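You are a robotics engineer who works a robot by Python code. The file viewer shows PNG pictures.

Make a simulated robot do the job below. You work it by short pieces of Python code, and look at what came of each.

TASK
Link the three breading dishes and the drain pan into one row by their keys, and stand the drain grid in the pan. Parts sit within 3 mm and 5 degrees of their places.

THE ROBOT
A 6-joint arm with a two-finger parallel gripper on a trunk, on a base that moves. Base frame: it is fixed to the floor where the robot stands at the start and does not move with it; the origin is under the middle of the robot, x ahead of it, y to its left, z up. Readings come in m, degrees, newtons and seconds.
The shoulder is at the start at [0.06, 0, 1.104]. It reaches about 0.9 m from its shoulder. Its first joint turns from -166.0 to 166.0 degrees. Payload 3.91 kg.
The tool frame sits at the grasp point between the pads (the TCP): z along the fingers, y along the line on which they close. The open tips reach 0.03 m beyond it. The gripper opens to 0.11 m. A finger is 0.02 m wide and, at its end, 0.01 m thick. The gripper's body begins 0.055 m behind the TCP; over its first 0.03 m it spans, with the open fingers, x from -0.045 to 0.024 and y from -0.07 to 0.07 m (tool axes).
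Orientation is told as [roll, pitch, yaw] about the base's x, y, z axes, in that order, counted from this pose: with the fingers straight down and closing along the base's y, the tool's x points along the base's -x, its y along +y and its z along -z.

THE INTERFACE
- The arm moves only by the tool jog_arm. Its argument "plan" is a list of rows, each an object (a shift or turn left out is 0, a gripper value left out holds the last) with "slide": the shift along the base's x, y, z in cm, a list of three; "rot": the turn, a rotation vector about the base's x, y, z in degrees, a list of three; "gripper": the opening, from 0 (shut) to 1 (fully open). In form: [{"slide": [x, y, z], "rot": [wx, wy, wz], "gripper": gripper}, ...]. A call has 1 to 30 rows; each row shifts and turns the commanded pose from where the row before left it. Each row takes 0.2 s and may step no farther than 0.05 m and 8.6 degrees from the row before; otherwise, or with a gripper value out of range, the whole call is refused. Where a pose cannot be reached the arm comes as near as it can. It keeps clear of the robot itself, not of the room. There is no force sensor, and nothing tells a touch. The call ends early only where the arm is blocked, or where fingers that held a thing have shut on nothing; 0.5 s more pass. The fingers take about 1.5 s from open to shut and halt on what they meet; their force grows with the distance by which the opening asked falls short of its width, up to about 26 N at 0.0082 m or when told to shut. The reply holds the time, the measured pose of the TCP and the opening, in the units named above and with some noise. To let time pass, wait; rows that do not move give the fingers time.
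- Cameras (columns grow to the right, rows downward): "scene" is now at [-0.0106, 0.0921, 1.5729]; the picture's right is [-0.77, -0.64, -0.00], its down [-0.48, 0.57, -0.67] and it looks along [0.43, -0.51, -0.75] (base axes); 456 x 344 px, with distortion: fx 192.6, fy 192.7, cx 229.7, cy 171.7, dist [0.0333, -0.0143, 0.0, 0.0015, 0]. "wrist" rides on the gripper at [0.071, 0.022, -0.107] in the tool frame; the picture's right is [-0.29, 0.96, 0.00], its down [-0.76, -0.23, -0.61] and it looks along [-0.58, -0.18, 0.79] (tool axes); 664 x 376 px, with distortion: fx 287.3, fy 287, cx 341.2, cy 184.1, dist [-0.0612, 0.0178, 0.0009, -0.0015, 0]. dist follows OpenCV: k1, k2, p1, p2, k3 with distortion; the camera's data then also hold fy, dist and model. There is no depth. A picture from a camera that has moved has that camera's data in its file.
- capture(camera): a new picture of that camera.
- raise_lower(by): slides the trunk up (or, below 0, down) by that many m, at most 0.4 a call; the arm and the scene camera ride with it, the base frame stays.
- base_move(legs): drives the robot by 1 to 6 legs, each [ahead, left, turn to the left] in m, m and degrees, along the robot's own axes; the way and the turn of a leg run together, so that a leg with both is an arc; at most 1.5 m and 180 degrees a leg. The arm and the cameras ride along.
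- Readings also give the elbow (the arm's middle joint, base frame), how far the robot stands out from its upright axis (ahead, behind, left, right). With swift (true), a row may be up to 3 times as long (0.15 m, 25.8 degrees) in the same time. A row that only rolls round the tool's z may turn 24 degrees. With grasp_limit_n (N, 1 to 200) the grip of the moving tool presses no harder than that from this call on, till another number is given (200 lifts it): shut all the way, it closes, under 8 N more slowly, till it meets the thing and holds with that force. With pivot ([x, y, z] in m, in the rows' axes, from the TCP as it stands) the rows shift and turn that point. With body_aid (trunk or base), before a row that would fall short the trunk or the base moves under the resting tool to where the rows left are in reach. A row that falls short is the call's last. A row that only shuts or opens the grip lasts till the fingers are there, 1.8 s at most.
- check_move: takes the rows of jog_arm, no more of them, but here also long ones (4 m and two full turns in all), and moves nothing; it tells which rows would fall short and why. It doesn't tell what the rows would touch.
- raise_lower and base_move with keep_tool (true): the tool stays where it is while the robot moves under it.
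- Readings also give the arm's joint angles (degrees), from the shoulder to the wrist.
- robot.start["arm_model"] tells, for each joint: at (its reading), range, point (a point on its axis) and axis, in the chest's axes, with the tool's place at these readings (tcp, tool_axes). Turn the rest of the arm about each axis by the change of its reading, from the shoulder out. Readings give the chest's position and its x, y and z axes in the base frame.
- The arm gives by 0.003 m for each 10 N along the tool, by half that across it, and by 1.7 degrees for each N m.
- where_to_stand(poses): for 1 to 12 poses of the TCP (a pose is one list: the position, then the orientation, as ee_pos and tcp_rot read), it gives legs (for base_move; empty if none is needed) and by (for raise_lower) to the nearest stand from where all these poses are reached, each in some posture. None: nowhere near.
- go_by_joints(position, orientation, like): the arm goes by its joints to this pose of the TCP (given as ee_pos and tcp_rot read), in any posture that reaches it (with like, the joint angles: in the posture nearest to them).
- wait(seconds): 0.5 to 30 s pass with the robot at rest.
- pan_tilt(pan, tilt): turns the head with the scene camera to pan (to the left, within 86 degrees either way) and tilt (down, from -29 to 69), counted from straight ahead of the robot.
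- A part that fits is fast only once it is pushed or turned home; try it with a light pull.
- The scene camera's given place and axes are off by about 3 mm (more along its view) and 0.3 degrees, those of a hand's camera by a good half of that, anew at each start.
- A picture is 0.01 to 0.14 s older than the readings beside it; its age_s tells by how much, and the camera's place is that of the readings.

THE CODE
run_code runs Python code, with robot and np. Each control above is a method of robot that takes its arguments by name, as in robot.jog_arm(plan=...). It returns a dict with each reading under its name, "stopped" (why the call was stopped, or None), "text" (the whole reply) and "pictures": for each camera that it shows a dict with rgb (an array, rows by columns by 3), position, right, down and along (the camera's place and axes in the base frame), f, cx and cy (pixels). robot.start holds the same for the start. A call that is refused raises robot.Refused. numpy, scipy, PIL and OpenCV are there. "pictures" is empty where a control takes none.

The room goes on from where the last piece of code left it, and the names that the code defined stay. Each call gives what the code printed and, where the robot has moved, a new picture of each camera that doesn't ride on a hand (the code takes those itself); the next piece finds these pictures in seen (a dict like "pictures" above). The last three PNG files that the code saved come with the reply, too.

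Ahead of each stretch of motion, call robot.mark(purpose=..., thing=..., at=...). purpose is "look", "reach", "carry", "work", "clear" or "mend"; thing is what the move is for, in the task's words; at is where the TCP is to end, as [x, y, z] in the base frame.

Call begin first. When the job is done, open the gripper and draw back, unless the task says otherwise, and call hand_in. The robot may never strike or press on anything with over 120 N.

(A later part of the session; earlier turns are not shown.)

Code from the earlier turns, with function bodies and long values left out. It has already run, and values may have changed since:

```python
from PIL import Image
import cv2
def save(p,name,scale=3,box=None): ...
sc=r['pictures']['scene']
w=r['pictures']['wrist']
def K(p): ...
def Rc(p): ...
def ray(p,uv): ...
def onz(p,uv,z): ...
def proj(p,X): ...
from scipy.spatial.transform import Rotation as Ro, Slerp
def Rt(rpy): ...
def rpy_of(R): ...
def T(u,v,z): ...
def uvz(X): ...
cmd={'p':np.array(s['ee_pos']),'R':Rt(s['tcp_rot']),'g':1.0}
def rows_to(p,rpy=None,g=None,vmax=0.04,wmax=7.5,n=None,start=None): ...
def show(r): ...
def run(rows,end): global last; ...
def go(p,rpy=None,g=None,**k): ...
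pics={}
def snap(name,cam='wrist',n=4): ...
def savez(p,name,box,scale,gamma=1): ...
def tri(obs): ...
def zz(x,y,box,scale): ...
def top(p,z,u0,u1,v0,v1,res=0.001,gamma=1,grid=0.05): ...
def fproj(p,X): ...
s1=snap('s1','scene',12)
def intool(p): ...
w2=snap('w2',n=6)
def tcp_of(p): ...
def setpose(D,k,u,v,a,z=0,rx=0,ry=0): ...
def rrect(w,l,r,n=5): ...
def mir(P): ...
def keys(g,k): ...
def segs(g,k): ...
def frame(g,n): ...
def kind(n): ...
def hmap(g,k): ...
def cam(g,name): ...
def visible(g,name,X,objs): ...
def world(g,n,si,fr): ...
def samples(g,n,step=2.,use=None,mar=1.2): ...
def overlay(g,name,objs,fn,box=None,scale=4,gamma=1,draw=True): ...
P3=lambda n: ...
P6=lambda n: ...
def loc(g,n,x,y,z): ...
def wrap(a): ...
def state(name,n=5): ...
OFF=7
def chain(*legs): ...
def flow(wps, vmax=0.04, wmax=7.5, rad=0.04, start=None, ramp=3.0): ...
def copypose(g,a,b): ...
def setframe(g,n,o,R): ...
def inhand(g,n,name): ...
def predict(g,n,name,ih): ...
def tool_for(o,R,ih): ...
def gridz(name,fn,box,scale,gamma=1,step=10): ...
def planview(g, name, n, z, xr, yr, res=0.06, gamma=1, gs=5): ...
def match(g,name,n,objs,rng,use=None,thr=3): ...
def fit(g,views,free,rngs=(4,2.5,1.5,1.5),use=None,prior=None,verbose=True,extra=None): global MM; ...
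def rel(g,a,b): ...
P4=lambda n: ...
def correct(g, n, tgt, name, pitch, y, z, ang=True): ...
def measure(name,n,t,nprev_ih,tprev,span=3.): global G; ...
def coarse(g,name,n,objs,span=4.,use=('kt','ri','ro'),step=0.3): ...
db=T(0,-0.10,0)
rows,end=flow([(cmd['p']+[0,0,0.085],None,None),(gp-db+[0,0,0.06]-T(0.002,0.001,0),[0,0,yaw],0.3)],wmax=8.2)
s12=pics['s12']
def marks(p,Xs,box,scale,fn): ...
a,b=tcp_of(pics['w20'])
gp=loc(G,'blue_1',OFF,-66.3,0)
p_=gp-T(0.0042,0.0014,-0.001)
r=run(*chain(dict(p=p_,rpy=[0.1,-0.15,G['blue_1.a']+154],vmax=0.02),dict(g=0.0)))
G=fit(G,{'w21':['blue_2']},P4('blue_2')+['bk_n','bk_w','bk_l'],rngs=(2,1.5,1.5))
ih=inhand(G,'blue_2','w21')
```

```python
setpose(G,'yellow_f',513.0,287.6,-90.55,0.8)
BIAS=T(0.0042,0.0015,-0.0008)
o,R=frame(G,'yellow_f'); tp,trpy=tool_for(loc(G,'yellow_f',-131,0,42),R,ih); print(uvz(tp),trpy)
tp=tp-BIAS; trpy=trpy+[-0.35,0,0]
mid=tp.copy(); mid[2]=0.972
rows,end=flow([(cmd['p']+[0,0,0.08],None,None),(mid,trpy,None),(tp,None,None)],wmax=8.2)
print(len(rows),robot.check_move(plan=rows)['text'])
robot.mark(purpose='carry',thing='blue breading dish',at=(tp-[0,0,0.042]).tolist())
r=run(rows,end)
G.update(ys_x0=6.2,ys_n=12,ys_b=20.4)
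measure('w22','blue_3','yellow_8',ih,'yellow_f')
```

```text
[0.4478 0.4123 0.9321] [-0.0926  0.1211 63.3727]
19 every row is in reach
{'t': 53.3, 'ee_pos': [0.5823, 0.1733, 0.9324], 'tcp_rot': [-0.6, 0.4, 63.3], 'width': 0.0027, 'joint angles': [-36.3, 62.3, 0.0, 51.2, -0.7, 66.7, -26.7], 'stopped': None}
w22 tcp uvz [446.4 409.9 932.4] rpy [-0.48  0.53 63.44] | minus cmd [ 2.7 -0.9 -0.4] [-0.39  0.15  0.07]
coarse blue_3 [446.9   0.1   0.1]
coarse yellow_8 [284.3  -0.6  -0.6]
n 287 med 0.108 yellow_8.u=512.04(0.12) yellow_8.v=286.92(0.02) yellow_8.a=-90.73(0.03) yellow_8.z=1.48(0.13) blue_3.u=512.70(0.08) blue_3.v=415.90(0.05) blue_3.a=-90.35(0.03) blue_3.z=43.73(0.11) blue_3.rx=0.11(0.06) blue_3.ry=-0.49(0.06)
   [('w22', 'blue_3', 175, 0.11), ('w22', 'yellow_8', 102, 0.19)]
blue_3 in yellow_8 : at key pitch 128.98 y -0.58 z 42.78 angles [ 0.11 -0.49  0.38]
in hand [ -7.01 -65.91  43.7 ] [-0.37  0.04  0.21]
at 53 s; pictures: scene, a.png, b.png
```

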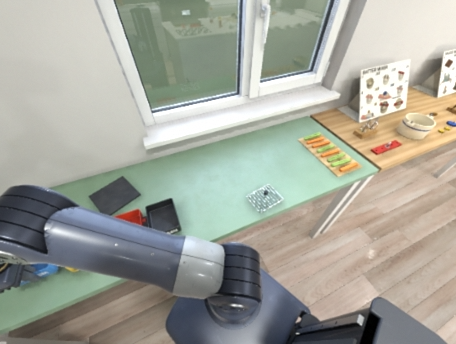

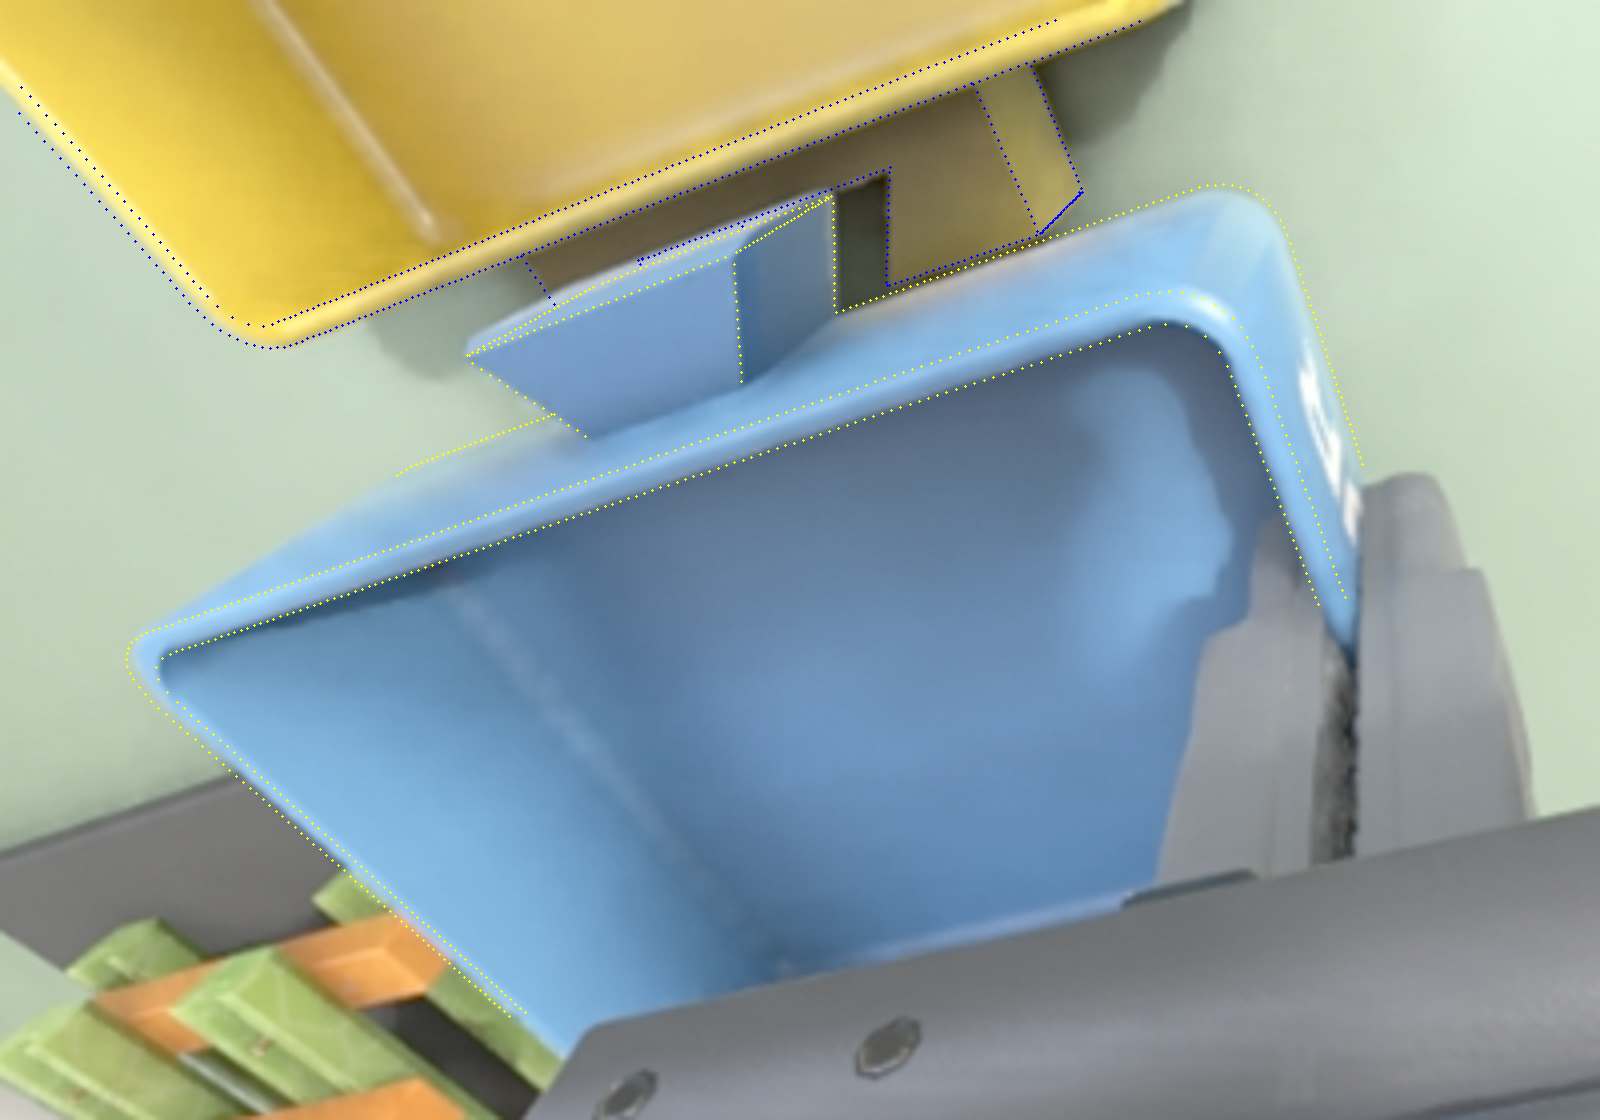

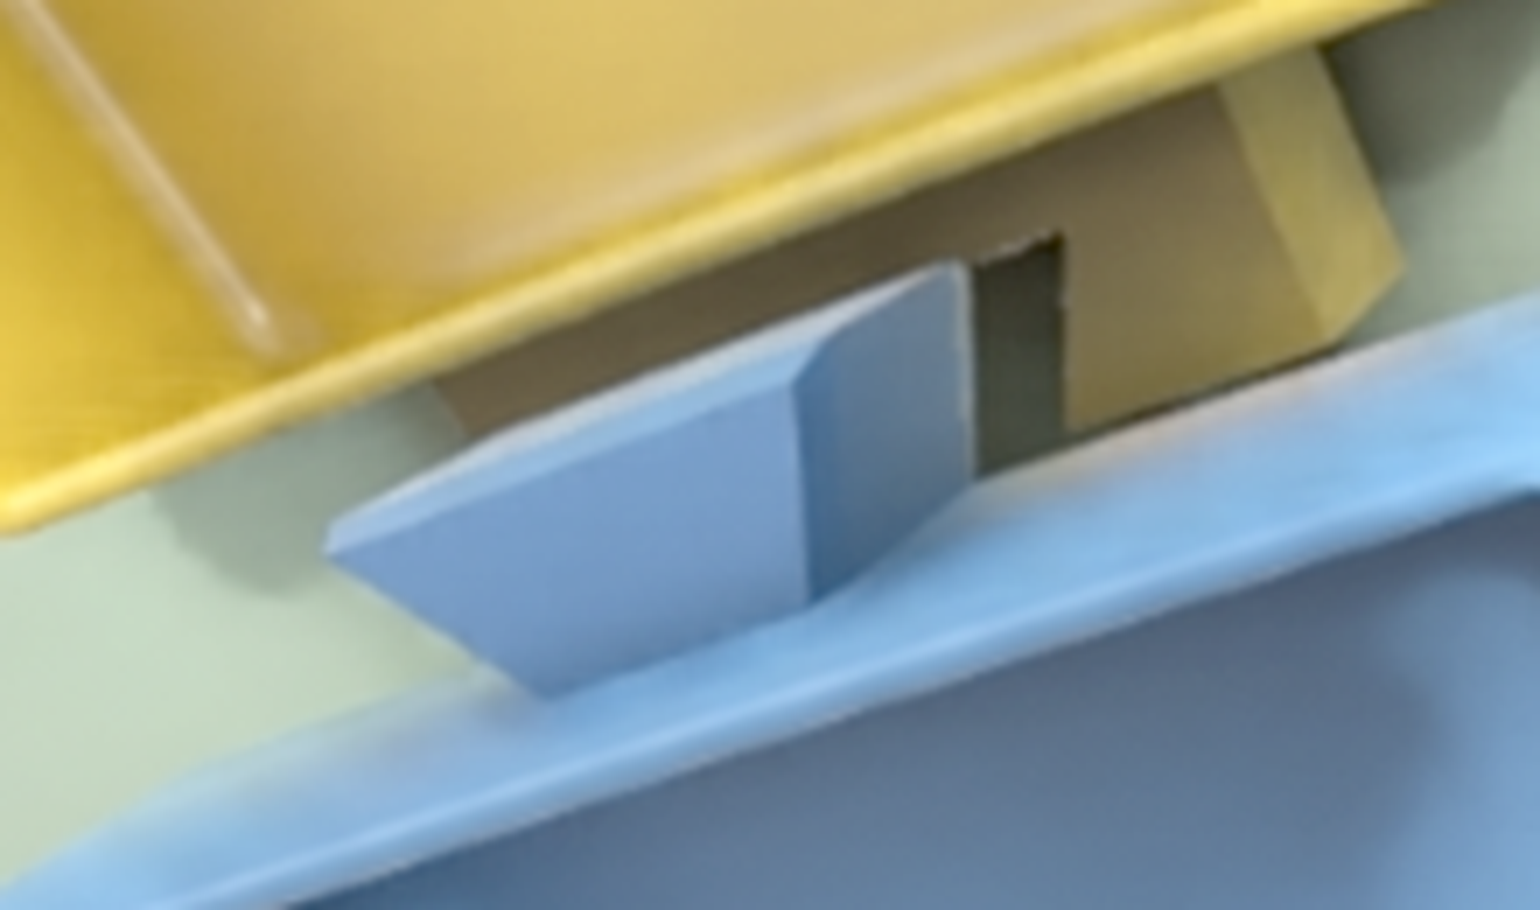

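```python
G=fit(G,{'w22':['blue_3','yellow_8']},P4('yellow_8')+['ys_x0','ys_n','ys_b','ys_d'],rngs=(1.5,1.5)); rel(G,'blue_3','yellow_8')
p_,r_=correct(G,'blue_3','yellow_8','w22',131.0,-0.1,32)
r=go(p_,r_,vmax=0.008)
measure('w23','blue_4','yellow_9',ih,'yellow_8',span=2.4)
Image.fromarray(planview(G,'w23','yellow_9',G['hs'],(-85,-45),(-45,45),gamma=.6)).save('b.png')
```

```text
n 285 med 0.111 yellow_8.u=512.05(0.12) yellow_8.v=286.92(0.02) yellow_8.a=-90.73(0.03) yellow_8.z=1.47(0.13) ys_x0=6.36(0.32) ys_n=12.35(14.95) ys_b=20.20(0.57) ys_d=20.14(26.01)
   [('w22', 'blue_3', 175, 0.1), ('w22', 'yellow_8', 102, 0.18)]
blue_3 in yellow_8 : at key pitch 128.97 y -0.59 z 42.79 angles [ 0.11 -0.49  0.38]
shift uvz [  0.97   2.09 -10.19] turn [ 0.49  0.11 -0.39]
{'t': 54.3, 'ee_pos': [0.5845, 0.1742, 0.9226], 'tcp_rot': [-0.4, 0.1, 62.8], 'width': 0.0027, 'joint angles': [-36.2, 63.3, 0.0, 51.2, -0.4, 65.2, -26.5], 'stopped': None}
w23 tcp uvz [448.5 413.5 921.2] rpy [-0.51 -0.05 62.84] | minus cmd [ 3.9  0.6 -1.5] [-0.36 -0.02 -0.15]
coarse blue_4 [435.6  -1.1  -2. ]
coarse yellow_9 [218.4   0.9   1.5]
n 295 med 0.106 yellow_9.u=512.99(0.12) yellow_9.v=288.36(0.01) yellow_9.a=-90.79(0.03) yellow_9.z=1.18(0.15) blue_4.u=515.20(0.10) blue_4.v=418.03(0.07) blue_4.a=-91.17(0.04) blue_4.z=32.39(0.15) blue_4.rx=0.47(0.10) blue_4.ry=0.59(0.09)
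   [('w23', 'blue_4', 139, 0.12), ('w23', 'yellow_9', 146, 0.19)]
blue_4 in yellow_9 : at key pitch 129.70 y 0.01 z 30.57 angles [ 0.47  0.59 -0.38]
in hand [ -5.8  -66.22  43.87] [-0.04  0.54 -0.02]
at 54 s; pictures: scene, a.png, b.png
```

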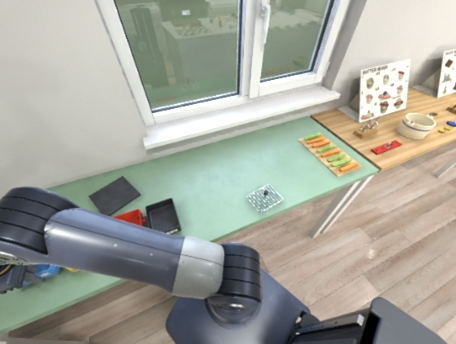

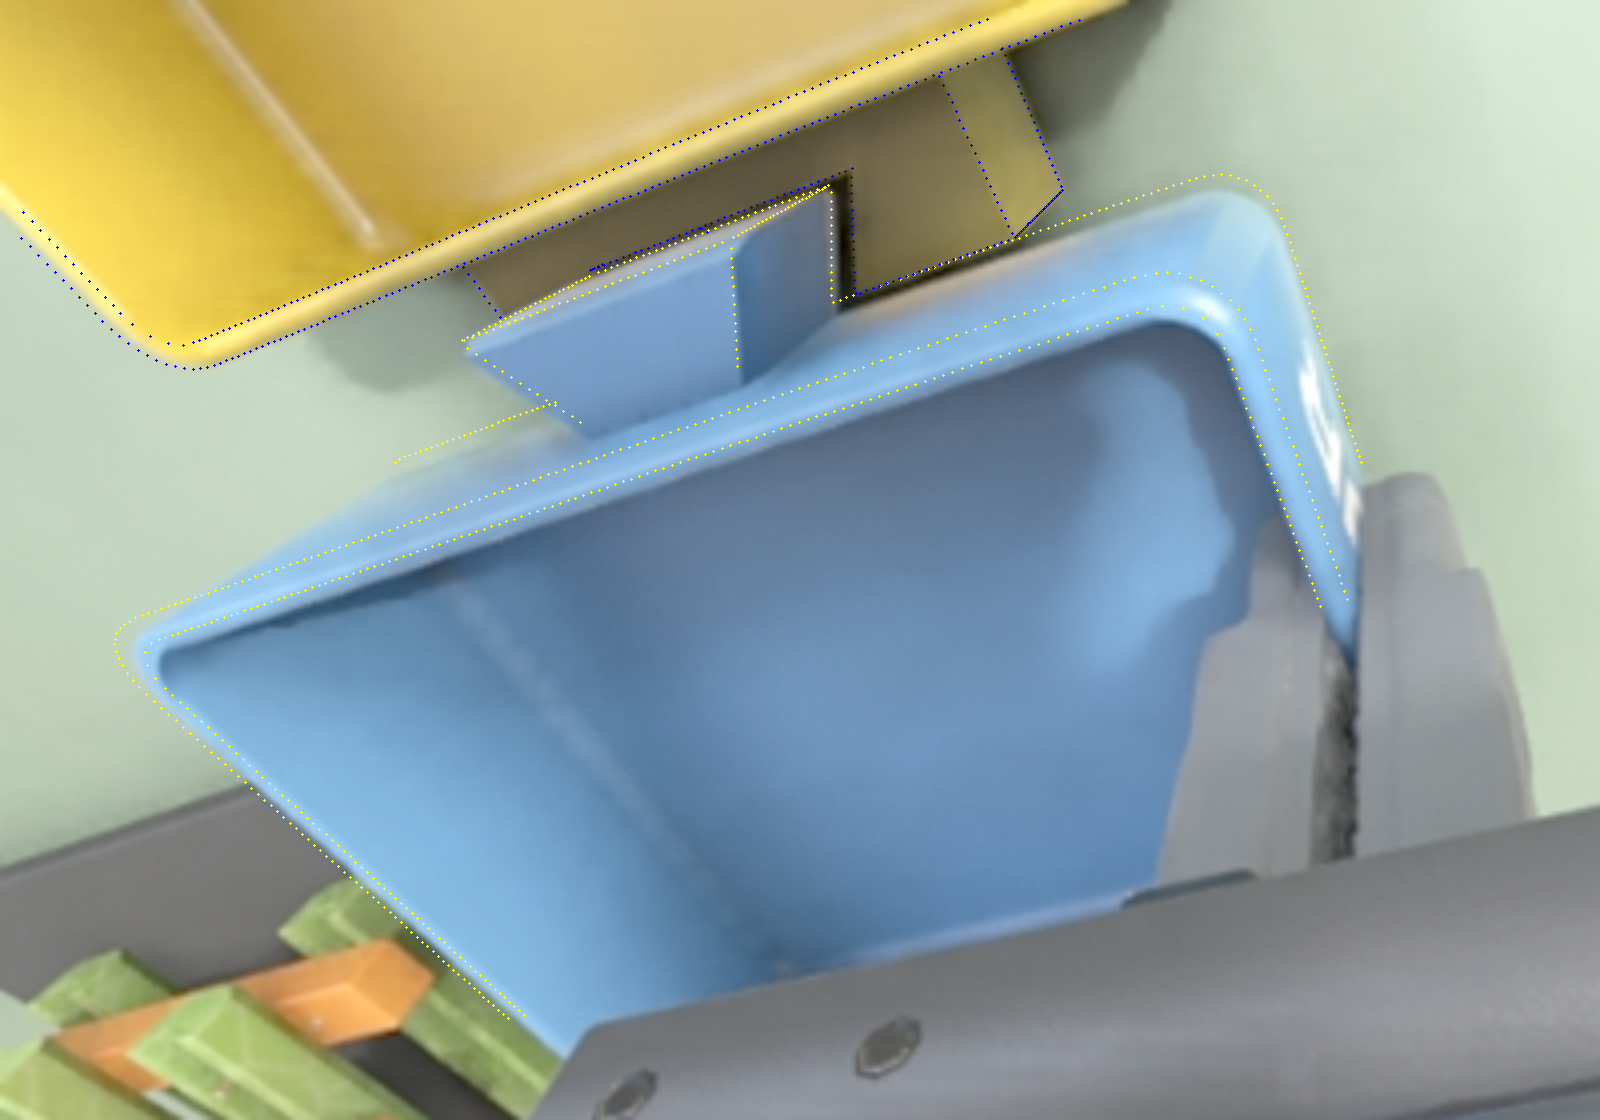

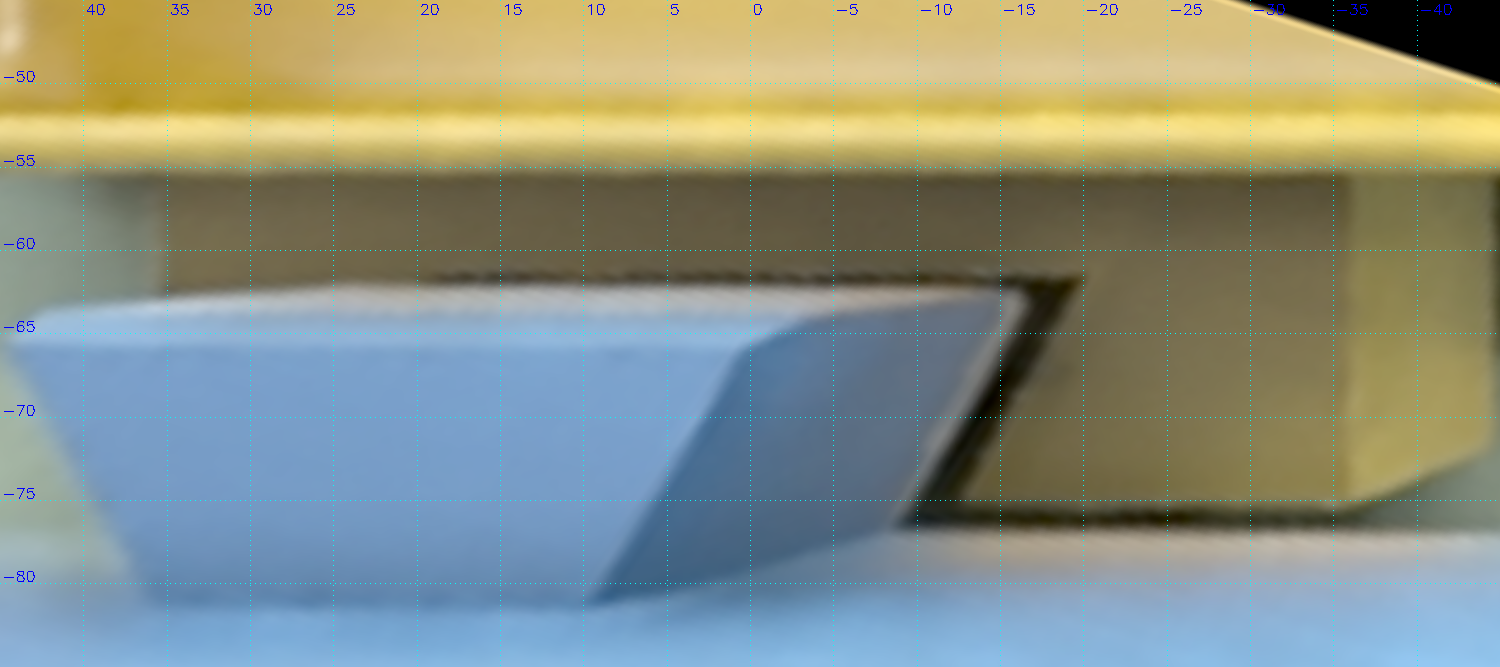

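```python
ih=inhand(G,'blue_3','w22')
def measure(name,n,t,nprev_ih,tprev,span=3.):
    global G
    state(name); predict(G,n,name,nprev_ih); copypose(G,tprev,t)
    G=coarse(G,name,t,[n,t],span=span)
    G=fit(G,{name:[n,t]},P4(t)+P6(n),rngs=(2,1.5,1.5))
    rel(G,n,t); o,R=inhand(G,n,name); print('in hand',(o*1000).round(2),Ro.from_matrix(np.diag([1,-1,-1])@R).as_euler('xyz',degrees=True).round(2))
    overlay(G,name,[n,t],'a.png',(0,0,400,280),4,0.6)
    savez(pics[name],'b.png',(70,10,290,140),7,0.6)
predict(G,'blue_4','w23',ih)
G=fit(G,{'w23':['blue_4','yellow_9']},P4('yellow_9')+P6('blue_4'),rngs=(2,1.5,1.5)); rel(G,'blue_4','yellow_9')
overlay(G,'w23',['blue_4','yellow_9'],'a.png',(70,0,290,140),7,0.6)
```

```text
n 342 med 0.106 yellow_9.u=513.00(0.12) yellow_9.v=288.36(0.01) yellow_9.a=-90.79(0.03) yellow_9.z=1.15(0.15) blue_4.u=514.80(0.10) blue_4.v=419.38(0.05) blue_4.a=-90.95(0.03) blue_4.z=32.85(0.12) blue_4.rx=0.05(0.07) blue_4.ry=0.31(0.07)
   [('w23', 'blue_4', 175, 0.11), ('w23', 'yellow_9', 157, 0.19)]
blue_4 in yellow_9 : at key pitch 131.03 y -0.18 z 31.36 angles [ 0.05  0.31 -0.16]
at 54 s; pictures: a.png
```

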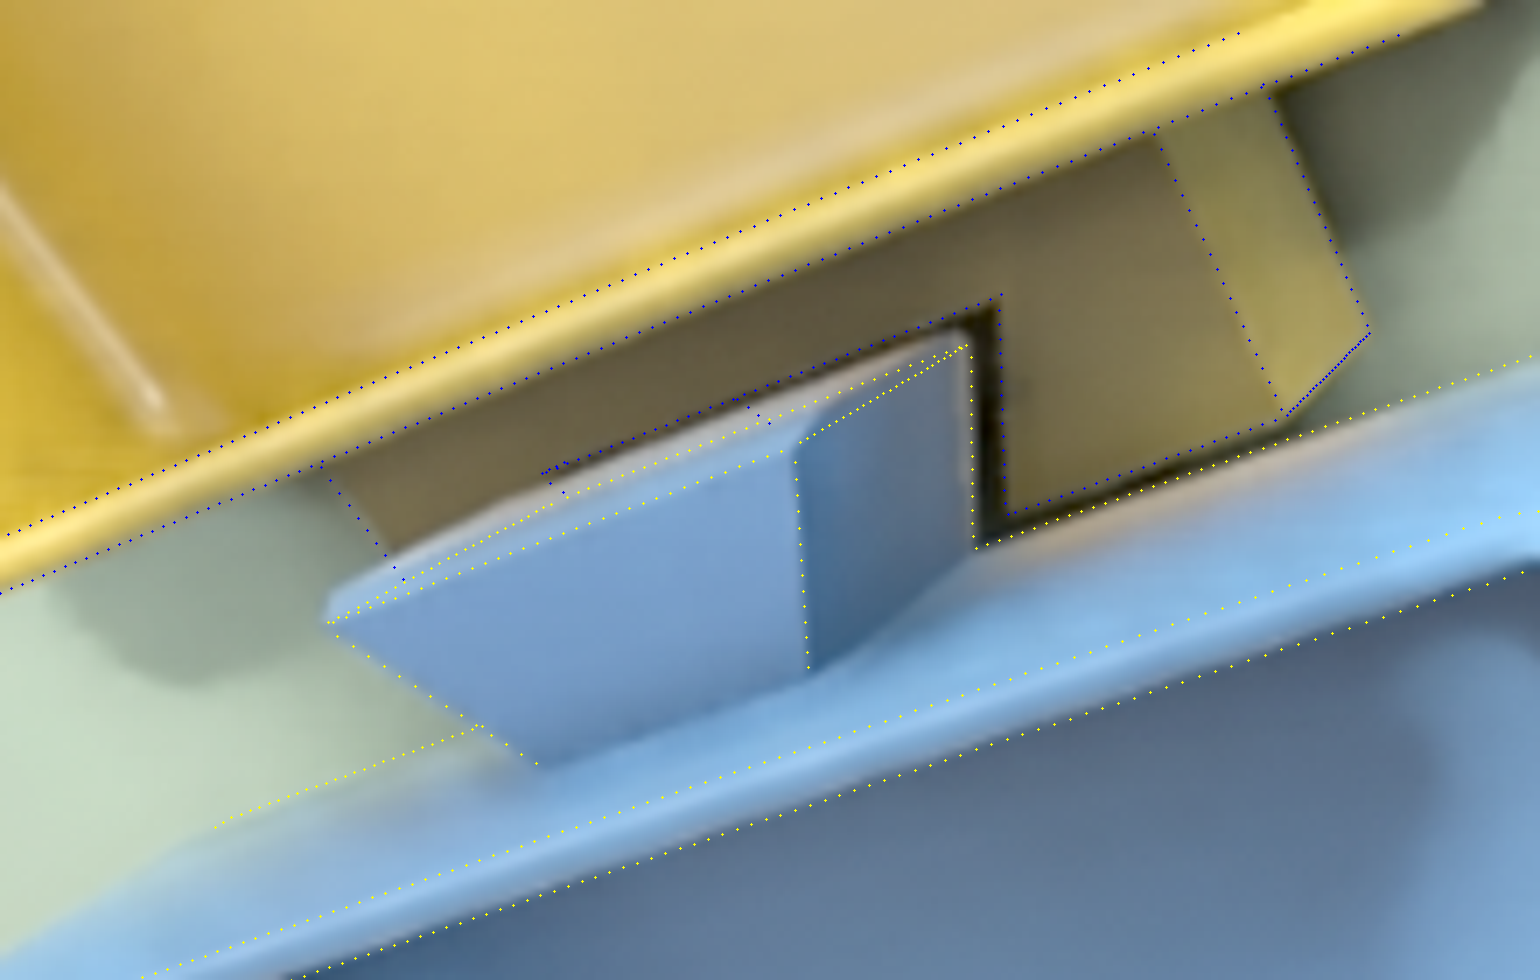

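```python
r=go(cmd['p']+T(0.0002,0,-0.0135),vmax=0.005)
measure('w24','blue_5','yellow_10',ih,'yellow_9',span=2.4)
```

```text
{'t': 55.6, 'ee_pos': [0.5836, 0.1734, 0.9081], 'tcp_rot': [-0.4, 0.1, 62.8], 'width': 0.0027, 'joint angles': [-36.2, 64.5, 0.0, 51.3, -0.4, 63.8, -26.5], 'stopped': None}
w24 tcp uvz [449.  411.8 908. ] rpy [-0.45  0.02 62.88] | minus cmd [ 4.2 -1.1 -1.1] [-0.4   0.07 -0.11]
coarse yellow_10 [245.5   1.2  -1.5]
n 310 med 0.103 yellow_10.u=513.84(0.18) yellow_10.v=287.01(0.01) yellow_10.a=-90.96(0.02) yellow_10.z=1.24(0.25) blue_5.u=515.06(0.12) blue_5.v=417.45(0.06) blue_5.a=-90.92(0.03) blue_5.z=19.65(0.15) blue_5.rx=-0.14(0.08) blue_5.ry=0.07(0.08)
   [('w24', 'blue_5', 162, 0.1), ('w24', 'yellow_10', 138, 0.2)]
blue_5 in yellow_10 : at key pitch 130.45 y -0.92 z 18.34 angles [-0.14  0.07  0.04]
in hand [ -6.92 -65.62  43.41] [-0.59  0.09  0.2 ]
at 56 s; pictures: scene, a.png, b.png
```

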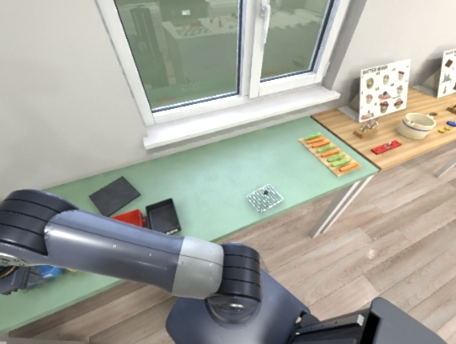

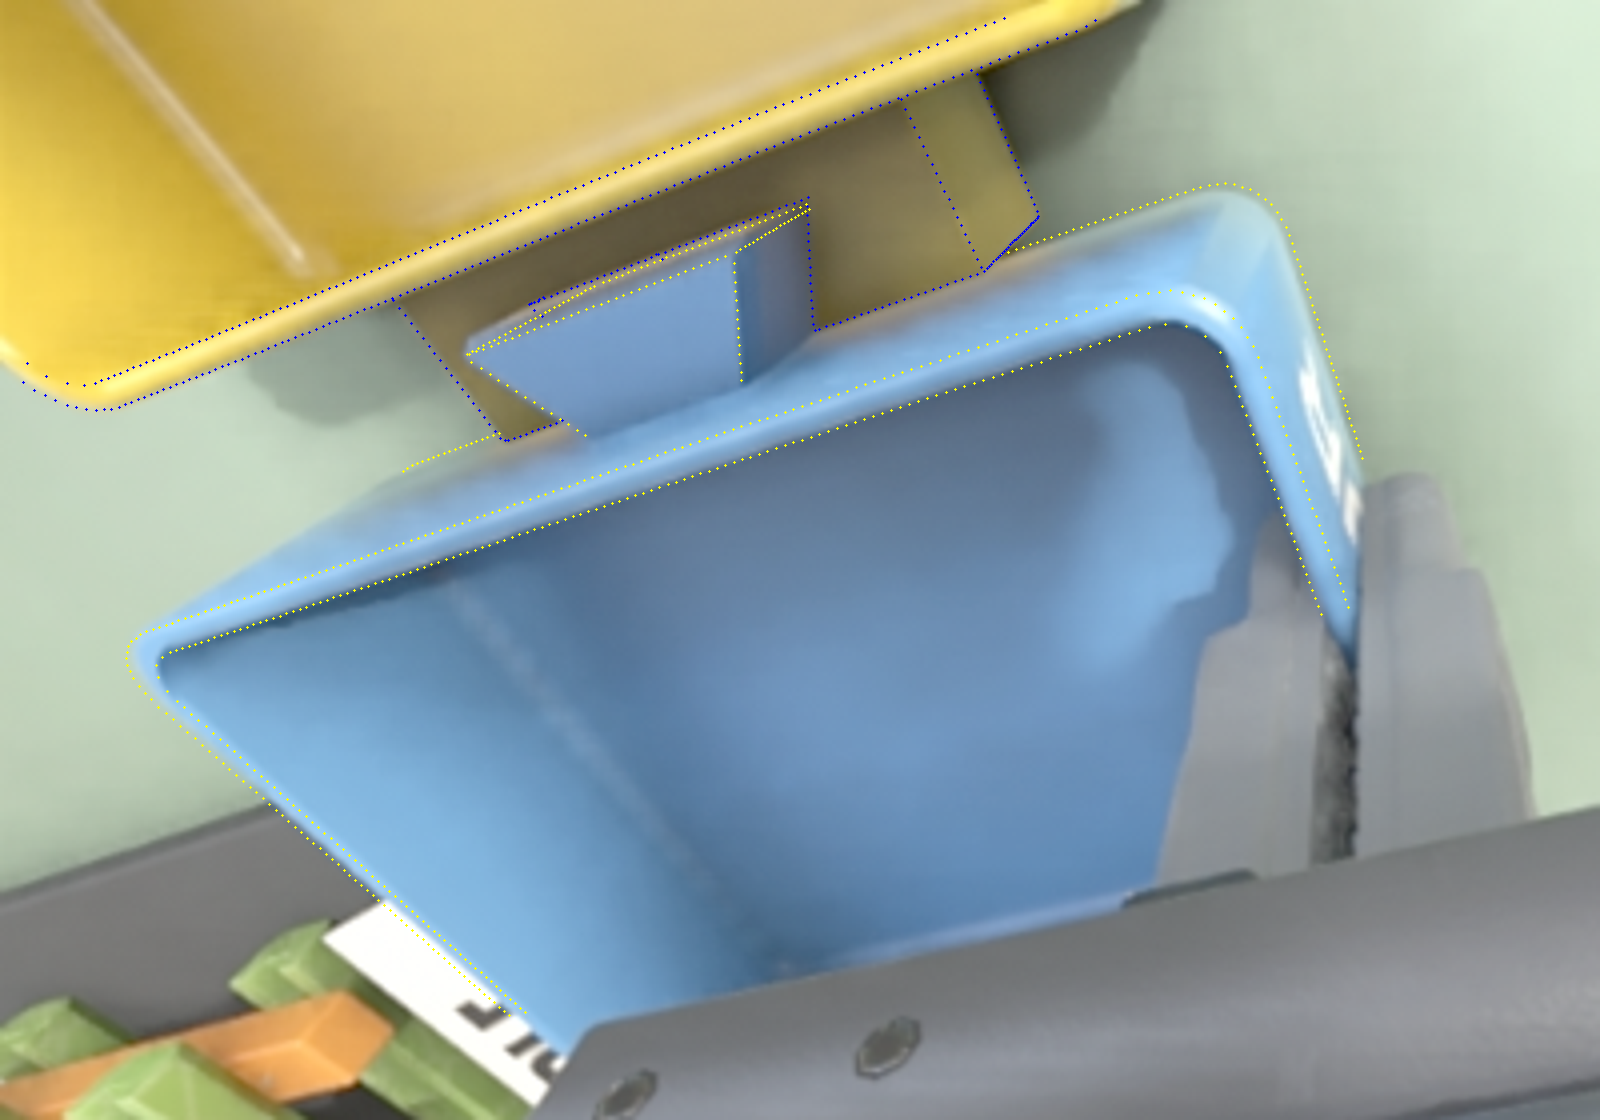

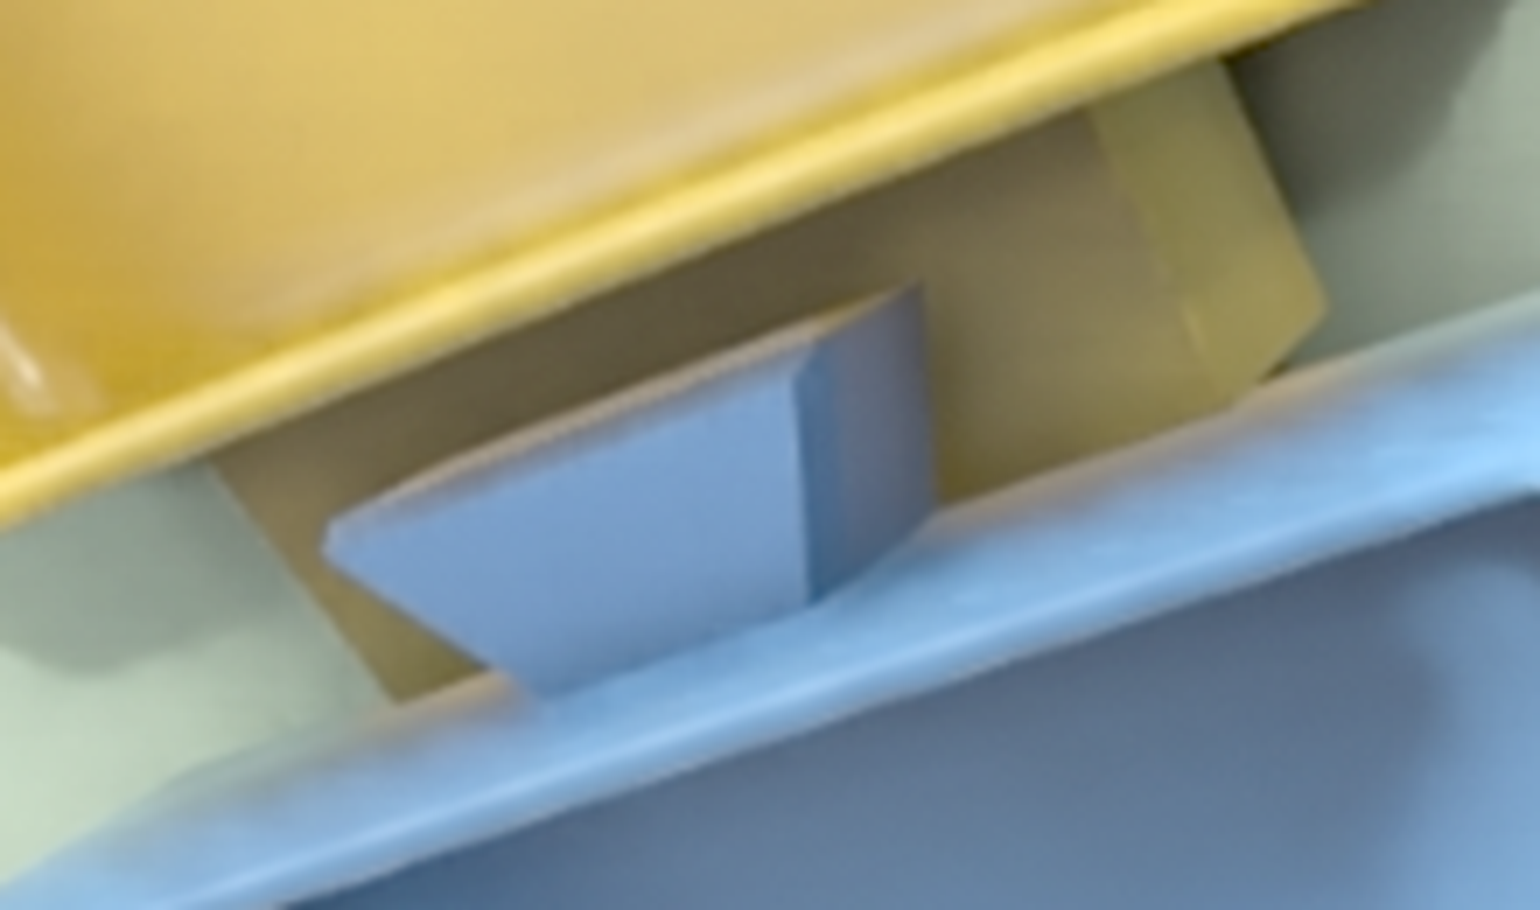

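```python
p_=cmd['p']+T(0,0.0002,-0.0185)
robot.mark(purpose='work',thing='blue breading dish',at=p_.tolist())
rows,end=rows_to(p_,rpy_of(cmd['R'])+[0,0,0.2],vmax=0.007)
rows+=[{'slide':T(0,0.15,0.1).tolist()},{'slide':T(0,0.15,0).tolist()}]; end['p']=p_+T(0,0.003,0.001)
r=run(rows,end)
measure('w25','blue_6','yellow_11',ih,'yellow_9',span=2.7)
```

```text
{'t': 57.3, 'ee_pos': [0.5848, 0.1755, 0.8915], 'tcp_rot': [-0.3, 0.2, 62.4], 'width': 0.0027, 'joint angles': [-36.3, 66.6, 0.0, 50.4, -0.4, 63.0, -26.0], 'stopped': None}
w25 tcp uvz [449.8 414.4 891.1] rpy [-0.41  0.2  62.49] | minus cmd [ 5.  -1.7 -0.6] [-0.54  0.19 -0.7 ]
coarse yellow_11 [456.8   0.9  -0. ]
n 326 med 0.101 yellow_11.u=513.98(0.11) yellow_11.v=288.01(0.01) yellow_11.a=-90.65(0.02) yellow_11.z=1.18(0.14) blue_6.u=516.14(0.15) blue_6.v=419.31(0.06) blue_6.a=-91.53(0.04) blue_6.z=2.23(0.19) blue_6.rx=-0.02(0.10) blue_6.ry=-0.14(0.09)
   [('w25', 'blue_6', 156, 0.11), ('w25', 'yellow_11', 160, 0.1)]
blue_6 in yellow_11 : at key pitch 131.33 y -0.27 z 1.20 angles [-0.02 -0.14 -0.88]
in hand [ -6.79 -65.93  43.83] [-0.43  0.06 -0.02]
at 57 s; pictures: scene, a.png, b.png
```

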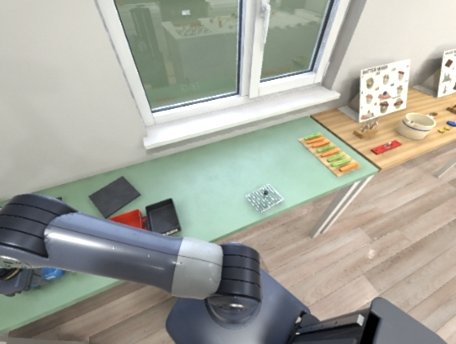

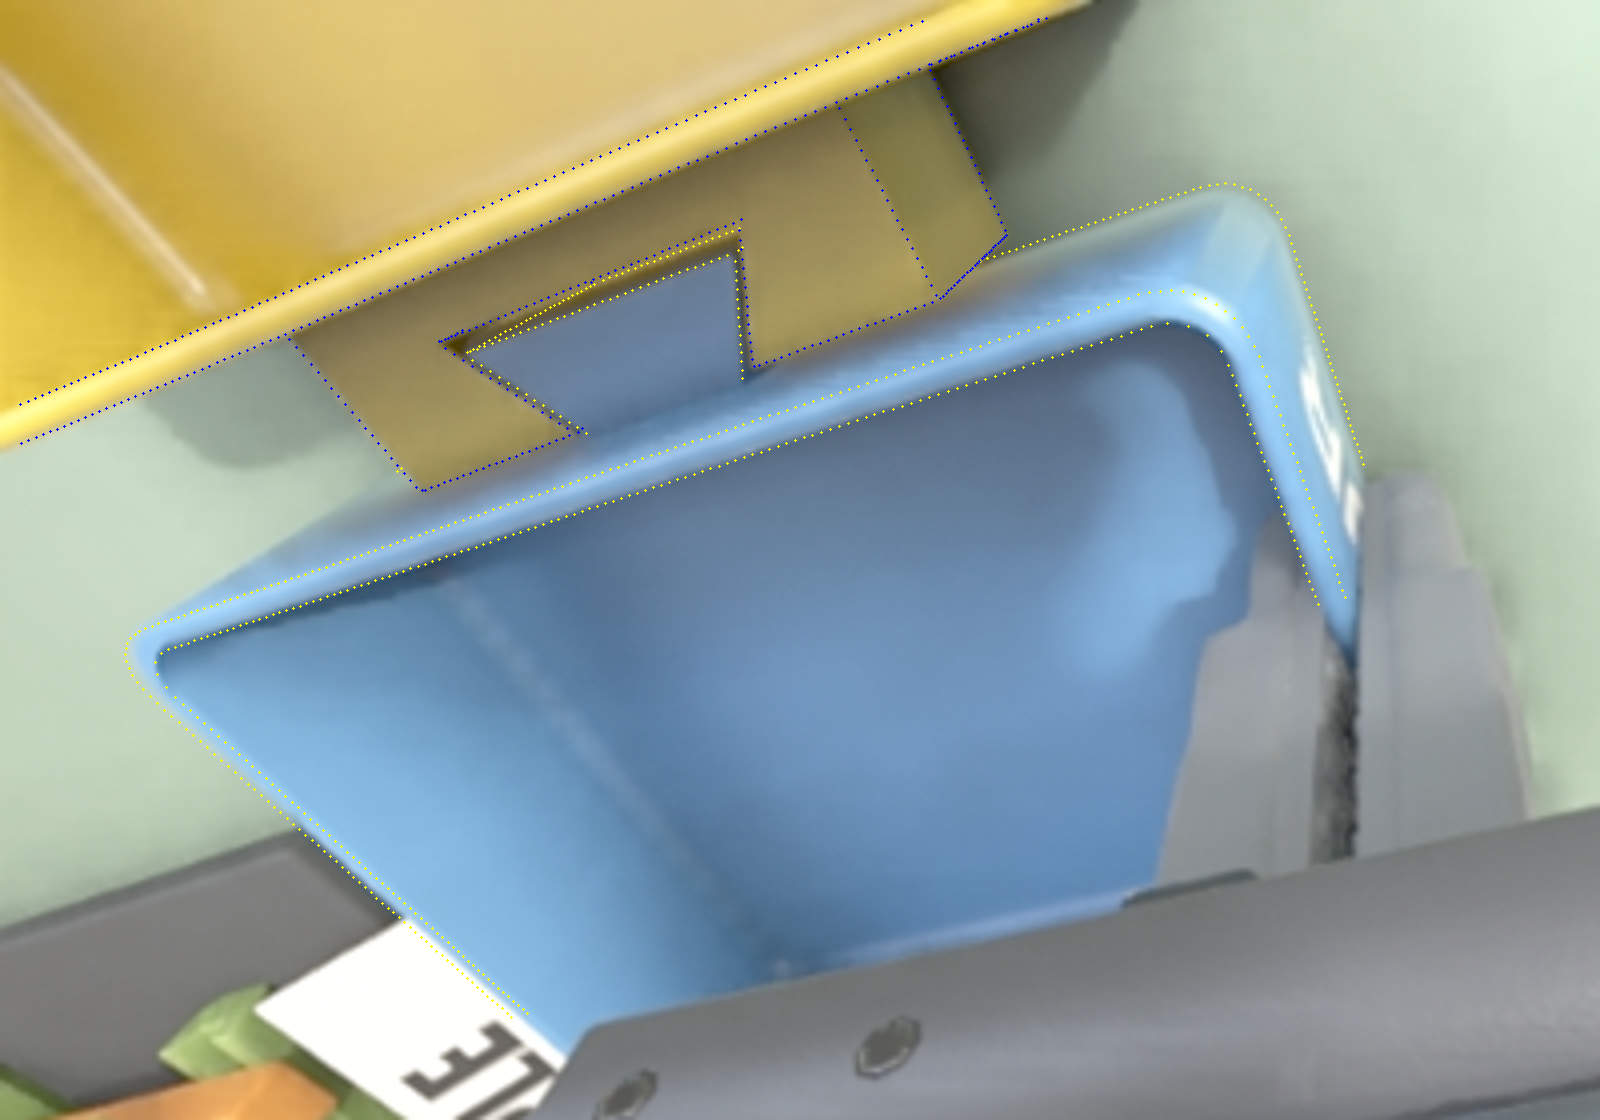

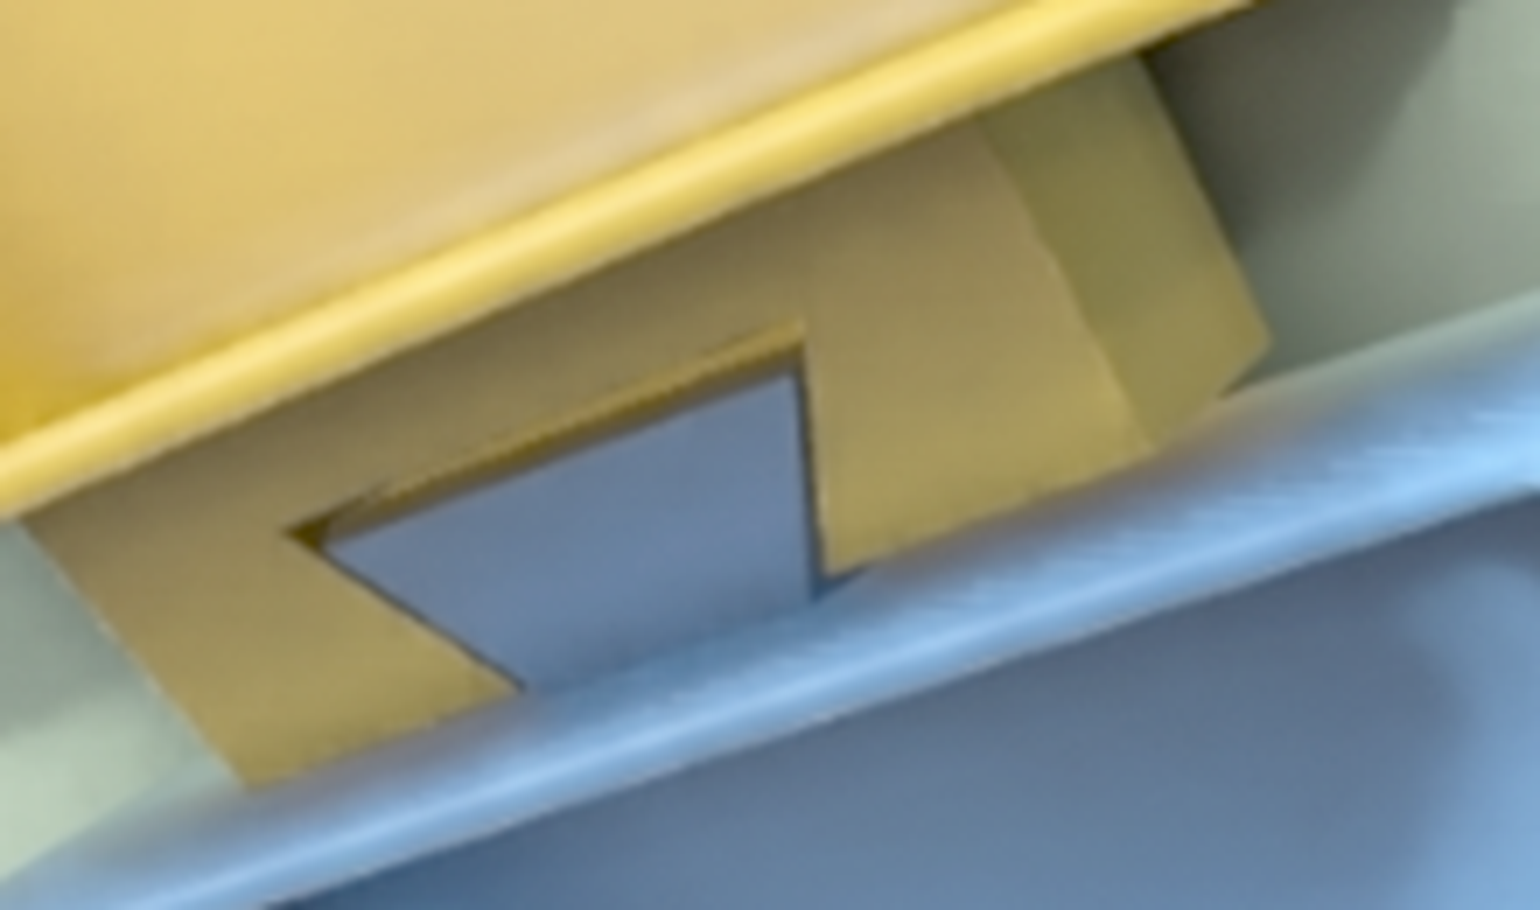

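```python
p_=cmd['p']+T(-0.001,-0.0105,0)
robot.mark(purpose='work',thing='row of dishes',at=p_.tolist())
r=go(p_,vmax=0.005)
state('w26'); predict(G,'blue_7','w26',ih); copypose(G,'yellow_11','yellow_12'); G['yellow_12.v']=G['blue_7.v']-130.5; G['yellow_12.u']-=1
measure('w26','blue_7','yellow_12',ih,'yellow_12',span=2.7)
```

```text
{'t': 58.4, 'ee_pos': [0.581, 0.1699, 0.8914], 'tcp_rot': [-0.5, -0.4, 63.4], 'width': 0.0027, 'joint angles': [-35.9, 65.1, 0.0, 53.3, -0.2, 60.9, -27.3], 'stopped': None}
w26 tcp uvz [448.4 408.2 890.3] rpy [-0.44 -0.42 63.4 ] | minus cmd [ 4.6  2.6 -1.4] [-0.   -0.13  0.21]
w26 tcp uvz [448.4 408.2 890.3] rpy [-0.44 -0.42 63.4 ] | minus cmd [ 4.6  2.6 -1.4] [-0.   -0.13  0.21]
coarse yellow_12 [484.2  -0.3  -0. ]
n 276 med 0.103 yellow_12.u=514.07(0.13) yellow_12.v=284.60(0.02) yellow_12.a=-90.43(0.03) yellow_12.z=-0.41(0.16) blue_7.u=514.59(0.17) blue_7.v=415.22(0.06) blue_7.a=-90.18(0.04) blue_7.z=1.71(0.21) blue_7.rx=-0.00(0.11) blue_7.ry=0.55(0.09)
   [('w26', 'blue_7', 156, 0.1), ('w26', 'yellow_12', 110, 0.11)]
blue_7 in yellow_12 : at key pitch 130.62 y -0.19 z 1.52 angles [-0.    0.55  0.25]
in hand [ -7.35 -65.8   43.65] [-0.45  0.13  0.42]
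at 58 s; pictures: scene, a.png, b.png
```

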